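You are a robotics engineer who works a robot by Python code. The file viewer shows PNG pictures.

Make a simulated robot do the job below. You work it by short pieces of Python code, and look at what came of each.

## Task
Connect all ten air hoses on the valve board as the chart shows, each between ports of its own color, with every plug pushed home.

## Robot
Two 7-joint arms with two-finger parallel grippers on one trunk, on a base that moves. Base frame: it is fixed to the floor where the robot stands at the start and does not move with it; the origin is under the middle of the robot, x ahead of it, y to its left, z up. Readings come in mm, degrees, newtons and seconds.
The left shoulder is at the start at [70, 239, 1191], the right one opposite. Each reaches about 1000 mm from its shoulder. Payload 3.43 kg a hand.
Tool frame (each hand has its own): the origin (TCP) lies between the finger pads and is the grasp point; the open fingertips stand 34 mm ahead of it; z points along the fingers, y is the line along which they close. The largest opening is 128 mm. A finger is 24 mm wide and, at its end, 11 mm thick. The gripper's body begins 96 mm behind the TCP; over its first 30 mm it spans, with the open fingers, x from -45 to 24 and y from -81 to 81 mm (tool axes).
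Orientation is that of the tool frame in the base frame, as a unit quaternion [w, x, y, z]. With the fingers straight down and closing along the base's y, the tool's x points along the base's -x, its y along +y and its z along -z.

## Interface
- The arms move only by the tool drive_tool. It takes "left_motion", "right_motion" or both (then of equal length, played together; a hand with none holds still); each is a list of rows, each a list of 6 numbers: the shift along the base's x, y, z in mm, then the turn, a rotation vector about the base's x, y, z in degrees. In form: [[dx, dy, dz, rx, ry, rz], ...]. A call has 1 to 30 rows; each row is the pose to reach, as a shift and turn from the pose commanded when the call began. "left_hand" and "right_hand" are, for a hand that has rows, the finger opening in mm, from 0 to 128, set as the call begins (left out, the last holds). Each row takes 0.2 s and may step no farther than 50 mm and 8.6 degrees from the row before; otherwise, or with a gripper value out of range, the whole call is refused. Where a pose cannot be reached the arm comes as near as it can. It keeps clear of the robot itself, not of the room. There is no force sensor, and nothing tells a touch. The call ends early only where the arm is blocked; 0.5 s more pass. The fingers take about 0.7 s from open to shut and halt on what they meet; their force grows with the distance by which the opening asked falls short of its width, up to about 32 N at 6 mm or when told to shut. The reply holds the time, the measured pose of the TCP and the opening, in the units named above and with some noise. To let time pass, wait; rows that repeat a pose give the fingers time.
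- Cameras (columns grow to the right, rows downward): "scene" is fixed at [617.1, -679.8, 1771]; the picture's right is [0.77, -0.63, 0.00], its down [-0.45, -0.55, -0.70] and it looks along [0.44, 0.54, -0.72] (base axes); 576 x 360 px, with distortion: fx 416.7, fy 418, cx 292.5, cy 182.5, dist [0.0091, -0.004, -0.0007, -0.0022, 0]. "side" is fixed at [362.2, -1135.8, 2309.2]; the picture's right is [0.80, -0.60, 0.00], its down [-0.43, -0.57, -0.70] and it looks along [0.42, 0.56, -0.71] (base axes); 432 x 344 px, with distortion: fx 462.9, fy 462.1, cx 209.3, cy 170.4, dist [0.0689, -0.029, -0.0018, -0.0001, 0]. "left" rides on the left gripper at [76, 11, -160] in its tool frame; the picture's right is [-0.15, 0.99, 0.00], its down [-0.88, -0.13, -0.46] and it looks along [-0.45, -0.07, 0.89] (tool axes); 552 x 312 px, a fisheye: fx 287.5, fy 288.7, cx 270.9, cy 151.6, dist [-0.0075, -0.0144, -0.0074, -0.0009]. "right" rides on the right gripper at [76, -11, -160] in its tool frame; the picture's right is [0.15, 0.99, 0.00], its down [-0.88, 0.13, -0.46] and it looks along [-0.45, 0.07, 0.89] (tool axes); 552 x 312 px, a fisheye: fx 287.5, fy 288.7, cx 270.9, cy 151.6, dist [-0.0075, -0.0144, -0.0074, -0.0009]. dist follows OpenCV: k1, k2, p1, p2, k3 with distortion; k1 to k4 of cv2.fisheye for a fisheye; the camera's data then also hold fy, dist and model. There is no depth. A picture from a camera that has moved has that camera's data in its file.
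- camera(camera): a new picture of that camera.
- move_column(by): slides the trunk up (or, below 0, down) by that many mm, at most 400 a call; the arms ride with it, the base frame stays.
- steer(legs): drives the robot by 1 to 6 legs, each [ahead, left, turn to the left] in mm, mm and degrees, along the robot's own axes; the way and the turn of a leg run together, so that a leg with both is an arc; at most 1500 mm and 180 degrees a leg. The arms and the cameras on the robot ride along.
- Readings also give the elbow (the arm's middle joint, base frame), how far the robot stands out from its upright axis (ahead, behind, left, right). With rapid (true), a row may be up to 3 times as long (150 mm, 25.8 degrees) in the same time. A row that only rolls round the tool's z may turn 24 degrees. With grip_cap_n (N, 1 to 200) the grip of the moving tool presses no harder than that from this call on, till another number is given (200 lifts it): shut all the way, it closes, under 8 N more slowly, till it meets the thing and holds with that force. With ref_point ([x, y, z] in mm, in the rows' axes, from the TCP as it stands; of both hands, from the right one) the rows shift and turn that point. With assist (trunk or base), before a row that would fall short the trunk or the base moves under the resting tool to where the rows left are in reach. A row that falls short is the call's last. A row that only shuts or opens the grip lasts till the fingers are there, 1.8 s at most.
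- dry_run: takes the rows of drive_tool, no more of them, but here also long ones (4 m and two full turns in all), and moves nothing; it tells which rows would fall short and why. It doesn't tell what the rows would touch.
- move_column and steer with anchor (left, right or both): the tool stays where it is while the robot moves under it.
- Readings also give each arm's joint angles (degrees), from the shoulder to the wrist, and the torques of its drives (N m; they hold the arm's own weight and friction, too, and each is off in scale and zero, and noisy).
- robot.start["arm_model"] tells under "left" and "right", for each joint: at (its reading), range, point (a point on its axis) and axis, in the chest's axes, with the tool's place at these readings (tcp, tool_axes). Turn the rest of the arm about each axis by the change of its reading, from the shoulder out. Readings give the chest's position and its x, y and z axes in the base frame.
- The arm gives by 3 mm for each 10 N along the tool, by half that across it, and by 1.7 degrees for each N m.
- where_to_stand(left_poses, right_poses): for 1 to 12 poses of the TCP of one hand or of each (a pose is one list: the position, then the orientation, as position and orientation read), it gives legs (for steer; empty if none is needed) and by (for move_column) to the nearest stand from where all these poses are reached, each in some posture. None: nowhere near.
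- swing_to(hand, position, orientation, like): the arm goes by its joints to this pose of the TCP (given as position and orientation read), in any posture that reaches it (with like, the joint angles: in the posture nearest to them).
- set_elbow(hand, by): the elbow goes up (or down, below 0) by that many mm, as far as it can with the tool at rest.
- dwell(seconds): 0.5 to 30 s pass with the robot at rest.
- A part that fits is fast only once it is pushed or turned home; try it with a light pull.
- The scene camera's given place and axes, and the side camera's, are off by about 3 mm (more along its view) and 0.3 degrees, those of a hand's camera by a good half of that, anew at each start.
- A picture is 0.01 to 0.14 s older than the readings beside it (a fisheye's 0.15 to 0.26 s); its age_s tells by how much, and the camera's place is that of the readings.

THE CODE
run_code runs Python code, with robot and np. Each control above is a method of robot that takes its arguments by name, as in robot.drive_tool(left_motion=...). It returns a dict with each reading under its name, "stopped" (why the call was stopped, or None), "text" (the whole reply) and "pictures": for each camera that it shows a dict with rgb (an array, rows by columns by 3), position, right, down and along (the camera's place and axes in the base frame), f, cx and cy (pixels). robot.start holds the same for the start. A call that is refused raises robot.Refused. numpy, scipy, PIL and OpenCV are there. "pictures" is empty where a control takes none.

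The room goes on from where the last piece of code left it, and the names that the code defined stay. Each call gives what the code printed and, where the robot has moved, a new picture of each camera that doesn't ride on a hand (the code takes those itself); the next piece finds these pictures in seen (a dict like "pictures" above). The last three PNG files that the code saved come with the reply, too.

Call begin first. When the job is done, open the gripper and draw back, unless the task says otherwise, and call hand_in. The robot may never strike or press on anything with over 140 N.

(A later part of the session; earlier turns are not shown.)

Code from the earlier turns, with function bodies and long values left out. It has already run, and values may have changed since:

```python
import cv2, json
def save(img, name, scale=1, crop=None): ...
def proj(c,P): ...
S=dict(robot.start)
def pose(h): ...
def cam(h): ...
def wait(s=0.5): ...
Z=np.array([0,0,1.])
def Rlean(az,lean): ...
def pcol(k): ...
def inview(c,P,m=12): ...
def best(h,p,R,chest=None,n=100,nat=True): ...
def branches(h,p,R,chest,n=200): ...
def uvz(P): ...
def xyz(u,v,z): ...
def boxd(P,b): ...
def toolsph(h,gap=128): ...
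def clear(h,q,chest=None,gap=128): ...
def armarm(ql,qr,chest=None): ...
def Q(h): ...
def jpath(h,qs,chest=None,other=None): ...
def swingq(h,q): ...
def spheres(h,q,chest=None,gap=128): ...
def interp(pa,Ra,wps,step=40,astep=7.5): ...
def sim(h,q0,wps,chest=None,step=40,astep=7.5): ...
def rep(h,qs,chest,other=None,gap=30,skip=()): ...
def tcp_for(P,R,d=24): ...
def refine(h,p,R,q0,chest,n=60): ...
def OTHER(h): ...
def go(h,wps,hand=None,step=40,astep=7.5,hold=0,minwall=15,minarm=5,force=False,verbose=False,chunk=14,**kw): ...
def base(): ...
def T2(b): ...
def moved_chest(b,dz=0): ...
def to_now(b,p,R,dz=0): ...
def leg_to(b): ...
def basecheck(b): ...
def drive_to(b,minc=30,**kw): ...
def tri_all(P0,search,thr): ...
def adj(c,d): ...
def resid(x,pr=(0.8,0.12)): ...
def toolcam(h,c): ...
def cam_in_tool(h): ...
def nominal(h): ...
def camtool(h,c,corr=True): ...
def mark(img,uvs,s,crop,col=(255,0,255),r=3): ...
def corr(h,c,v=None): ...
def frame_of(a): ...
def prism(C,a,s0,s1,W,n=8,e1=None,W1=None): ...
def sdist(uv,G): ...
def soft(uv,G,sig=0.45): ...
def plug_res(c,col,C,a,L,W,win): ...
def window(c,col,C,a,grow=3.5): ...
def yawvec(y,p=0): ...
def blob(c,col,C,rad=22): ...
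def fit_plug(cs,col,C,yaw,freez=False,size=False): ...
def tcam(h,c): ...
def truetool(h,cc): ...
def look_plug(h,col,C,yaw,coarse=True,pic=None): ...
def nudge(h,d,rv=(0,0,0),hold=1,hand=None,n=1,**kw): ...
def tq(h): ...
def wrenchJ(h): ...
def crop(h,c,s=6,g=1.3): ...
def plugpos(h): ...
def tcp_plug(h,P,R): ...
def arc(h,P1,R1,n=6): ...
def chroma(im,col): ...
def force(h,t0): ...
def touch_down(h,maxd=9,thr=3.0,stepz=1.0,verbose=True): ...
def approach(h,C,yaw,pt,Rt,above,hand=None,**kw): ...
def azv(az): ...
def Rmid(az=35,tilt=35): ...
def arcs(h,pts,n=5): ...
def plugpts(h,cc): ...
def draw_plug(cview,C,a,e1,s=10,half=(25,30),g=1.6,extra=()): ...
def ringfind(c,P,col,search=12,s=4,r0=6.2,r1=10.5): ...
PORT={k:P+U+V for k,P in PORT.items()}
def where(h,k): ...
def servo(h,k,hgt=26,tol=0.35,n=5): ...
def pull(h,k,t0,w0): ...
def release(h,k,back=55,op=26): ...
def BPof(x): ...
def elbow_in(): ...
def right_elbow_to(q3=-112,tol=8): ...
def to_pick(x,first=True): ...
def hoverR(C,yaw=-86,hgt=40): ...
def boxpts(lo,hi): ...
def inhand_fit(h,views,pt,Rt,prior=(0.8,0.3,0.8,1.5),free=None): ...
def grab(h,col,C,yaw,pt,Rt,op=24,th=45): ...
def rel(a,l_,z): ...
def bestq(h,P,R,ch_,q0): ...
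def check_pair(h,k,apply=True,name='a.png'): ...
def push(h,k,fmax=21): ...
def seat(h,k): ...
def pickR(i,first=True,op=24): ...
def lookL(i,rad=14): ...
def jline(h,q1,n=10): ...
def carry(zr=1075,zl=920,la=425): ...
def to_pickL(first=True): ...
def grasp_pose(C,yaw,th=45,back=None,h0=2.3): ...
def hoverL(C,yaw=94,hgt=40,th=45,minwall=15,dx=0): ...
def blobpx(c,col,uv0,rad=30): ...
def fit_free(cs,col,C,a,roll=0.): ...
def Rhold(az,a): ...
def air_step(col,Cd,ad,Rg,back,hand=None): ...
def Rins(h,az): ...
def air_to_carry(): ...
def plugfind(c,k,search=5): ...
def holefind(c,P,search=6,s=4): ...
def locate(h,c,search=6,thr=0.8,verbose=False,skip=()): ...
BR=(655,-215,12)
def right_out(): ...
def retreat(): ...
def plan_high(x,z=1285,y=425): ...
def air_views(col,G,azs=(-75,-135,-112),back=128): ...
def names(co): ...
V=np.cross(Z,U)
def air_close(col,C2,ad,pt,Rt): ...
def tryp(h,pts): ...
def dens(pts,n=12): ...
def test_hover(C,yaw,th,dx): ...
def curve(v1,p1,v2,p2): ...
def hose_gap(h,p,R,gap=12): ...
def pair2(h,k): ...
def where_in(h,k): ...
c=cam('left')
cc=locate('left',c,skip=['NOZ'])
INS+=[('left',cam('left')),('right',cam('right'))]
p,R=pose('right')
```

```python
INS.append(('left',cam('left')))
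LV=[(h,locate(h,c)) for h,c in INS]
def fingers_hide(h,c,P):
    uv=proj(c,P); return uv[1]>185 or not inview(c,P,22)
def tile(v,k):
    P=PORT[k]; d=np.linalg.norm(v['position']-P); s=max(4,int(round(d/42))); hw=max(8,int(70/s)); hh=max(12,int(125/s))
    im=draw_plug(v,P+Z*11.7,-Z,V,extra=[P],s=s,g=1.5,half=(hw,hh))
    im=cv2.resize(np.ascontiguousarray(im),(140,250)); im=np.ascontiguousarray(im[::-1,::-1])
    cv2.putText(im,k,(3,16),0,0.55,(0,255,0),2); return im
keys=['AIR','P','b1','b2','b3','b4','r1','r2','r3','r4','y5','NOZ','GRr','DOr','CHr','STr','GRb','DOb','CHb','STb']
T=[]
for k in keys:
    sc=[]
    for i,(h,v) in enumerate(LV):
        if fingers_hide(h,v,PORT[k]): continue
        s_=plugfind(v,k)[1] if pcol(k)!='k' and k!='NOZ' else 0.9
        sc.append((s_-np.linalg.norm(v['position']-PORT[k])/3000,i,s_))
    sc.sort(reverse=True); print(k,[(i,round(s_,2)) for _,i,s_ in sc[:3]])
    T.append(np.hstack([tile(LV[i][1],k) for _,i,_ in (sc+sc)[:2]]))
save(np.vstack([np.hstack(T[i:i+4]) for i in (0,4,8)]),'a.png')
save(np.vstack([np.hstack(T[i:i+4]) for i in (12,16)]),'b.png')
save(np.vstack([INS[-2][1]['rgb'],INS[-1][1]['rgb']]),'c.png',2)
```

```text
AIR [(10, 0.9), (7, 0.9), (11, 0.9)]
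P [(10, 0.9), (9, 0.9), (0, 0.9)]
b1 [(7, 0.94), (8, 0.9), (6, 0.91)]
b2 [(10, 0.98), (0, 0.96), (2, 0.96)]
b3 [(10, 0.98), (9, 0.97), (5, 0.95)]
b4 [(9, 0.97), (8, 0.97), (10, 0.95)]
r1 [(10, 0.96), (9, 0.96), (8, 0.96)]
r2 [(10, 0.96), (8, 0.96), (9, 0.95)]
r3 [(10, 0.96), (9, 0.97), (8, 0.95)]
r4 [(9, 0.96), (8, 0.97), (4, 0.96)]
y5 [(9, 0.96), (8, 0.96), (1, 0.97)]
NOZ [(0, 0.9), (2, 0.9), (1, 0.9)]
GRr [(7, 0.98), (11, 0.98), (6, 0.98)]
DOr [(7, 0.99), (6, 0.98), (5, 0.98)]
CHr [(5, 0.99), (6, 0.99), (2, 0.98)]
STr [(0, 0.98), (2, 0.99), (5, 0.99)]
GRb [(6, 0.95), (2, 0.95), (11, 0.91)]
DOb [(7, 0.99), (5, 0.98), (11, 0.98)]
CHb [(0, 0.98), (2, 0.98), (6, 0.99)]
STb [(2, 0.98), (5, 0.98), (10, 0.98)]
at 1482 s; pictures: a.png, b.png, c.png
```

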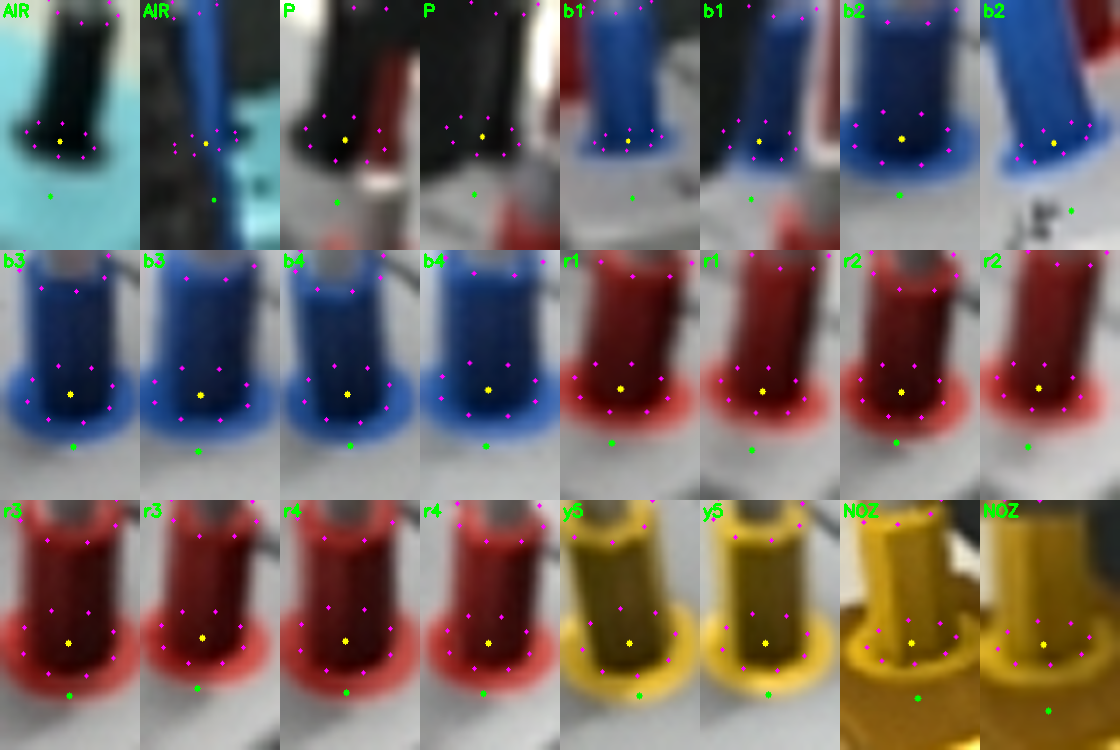

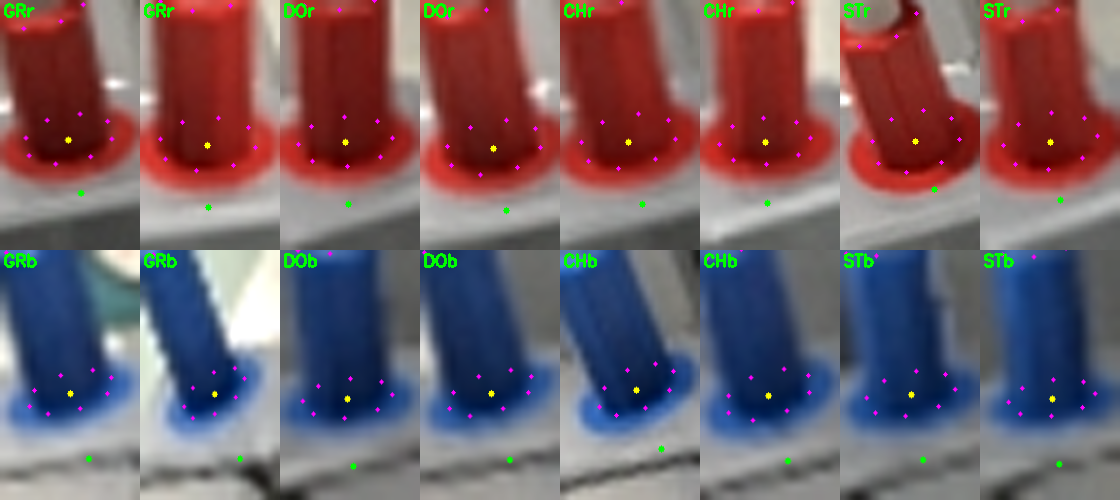

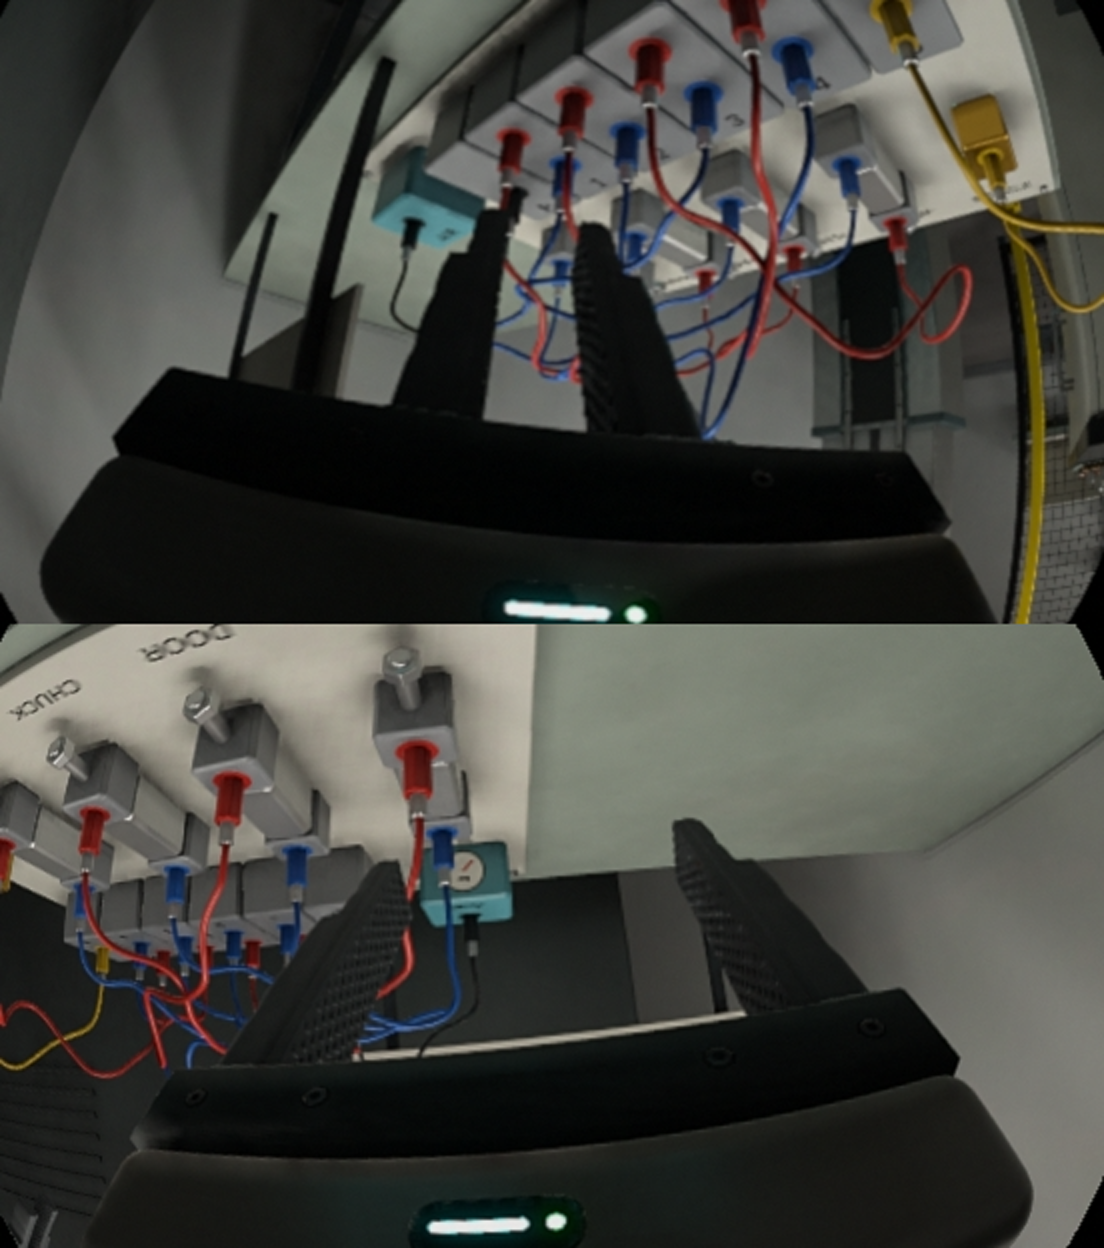

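```python
T=[]
for k,idx in (('P',(5,7,0,2)),('AIR',(5,11,2,10))):
    T.append(np.hstack([np.ascontiguousarray(cv2.resize(np.ascontiguousarray(draw_plug(LV[i][1],PORT[k]+Z*11.7,-Z,V,extra=[PORT[k]],s=10,g=1.8,half=(14,22))),(280,440))[::-1,::-1]) for i in idx]))
save(np.vstack(T),'a.png')
go('right',[(pose('right')[0]+Z*15,None)],hand=100,verbose=True)
BE=(430,-170,8); print(basecheck(BE)); drive_to(BE,minc=25); wait(3)
print(base(),pose('left')[0],pose('right')[0],S['left_finger_gap'],S['right_finger_gap'])
sc=cam('scene')['rgb']; save(cv2.resize(sc[10:350,200:500],None,fx=3.5,fy=3.5,interpolation=cv2.INTER_CUBIC),'b.png')
```

```text
right plan True [ 63.  87. -79. 112. 123. -54. -70.] {'marg': (4, 32)}
{'lboard': 87}
[ 429.5 -166.2    7.9] [745.5 -18.6 926. ] [ 942.3 -500.3 1130.5] 100.2 100.5
at 1489 s; pictures: scene, side, a.png, b.png
```

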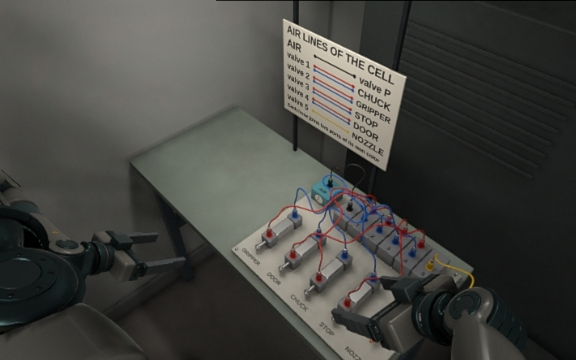

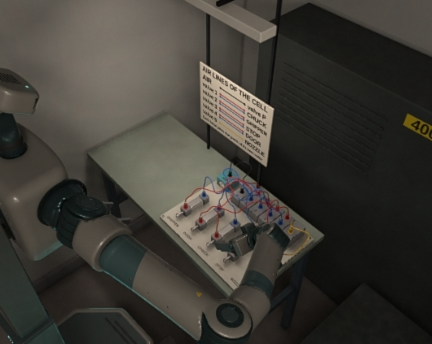

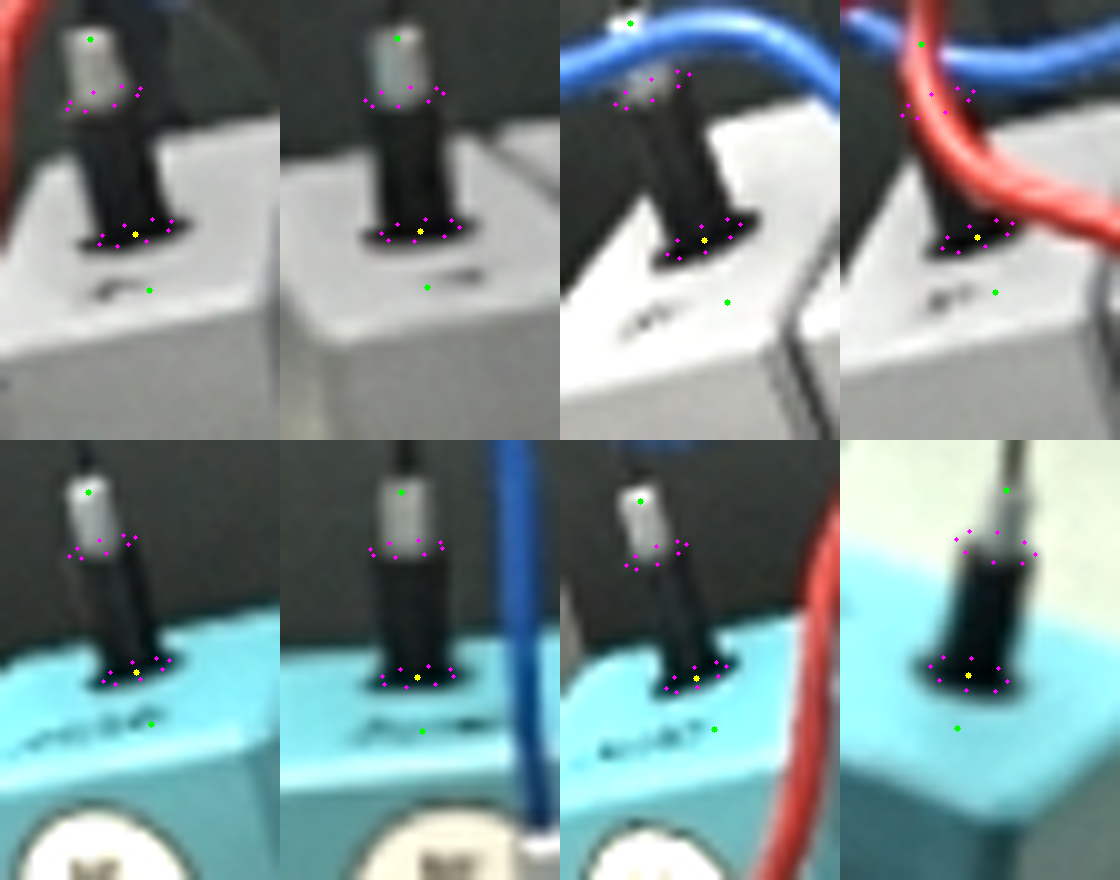

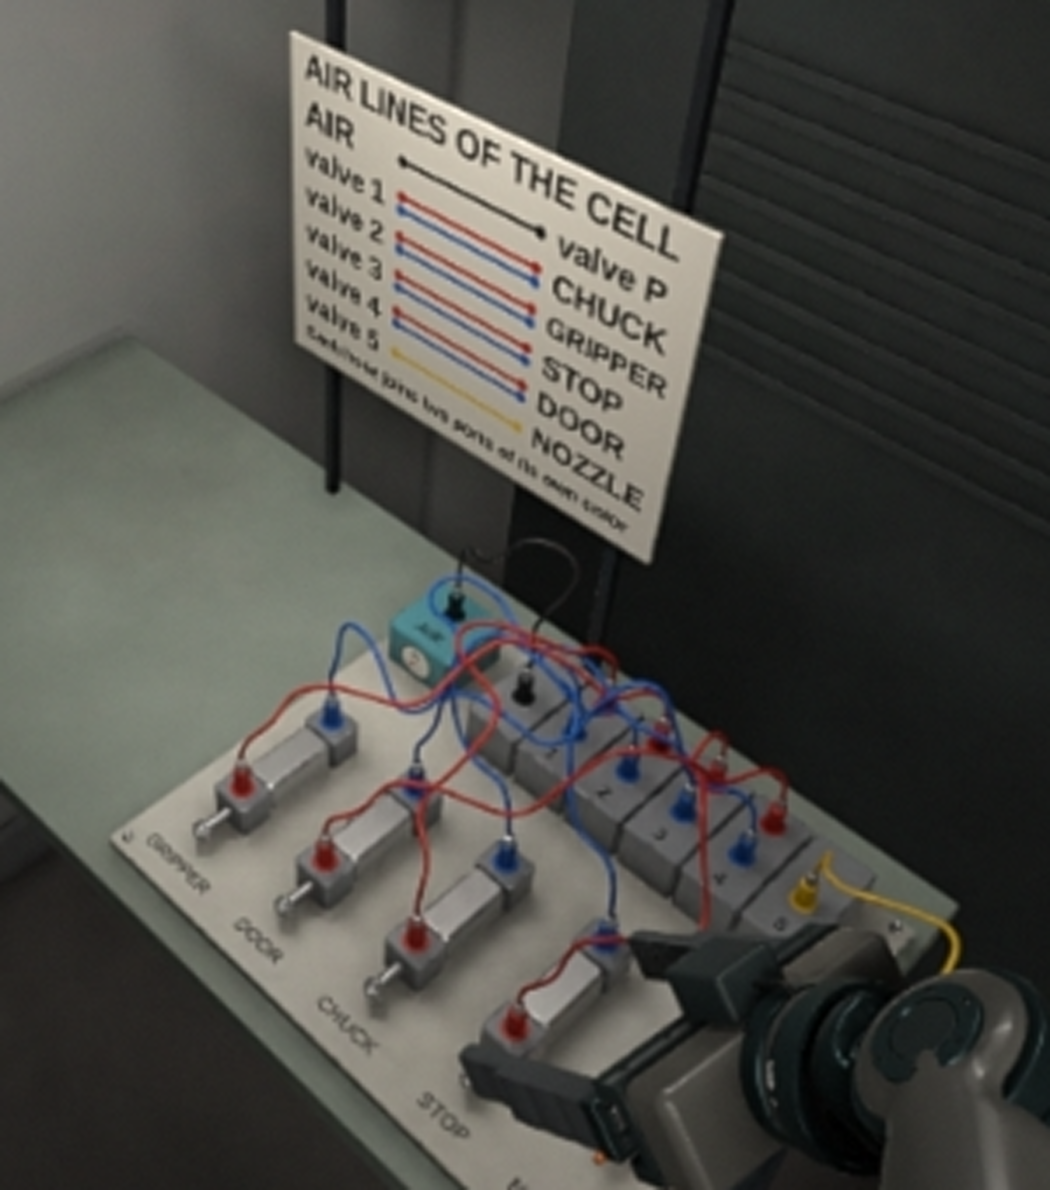

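Request:
hand_in()

```text
Handed in.
```

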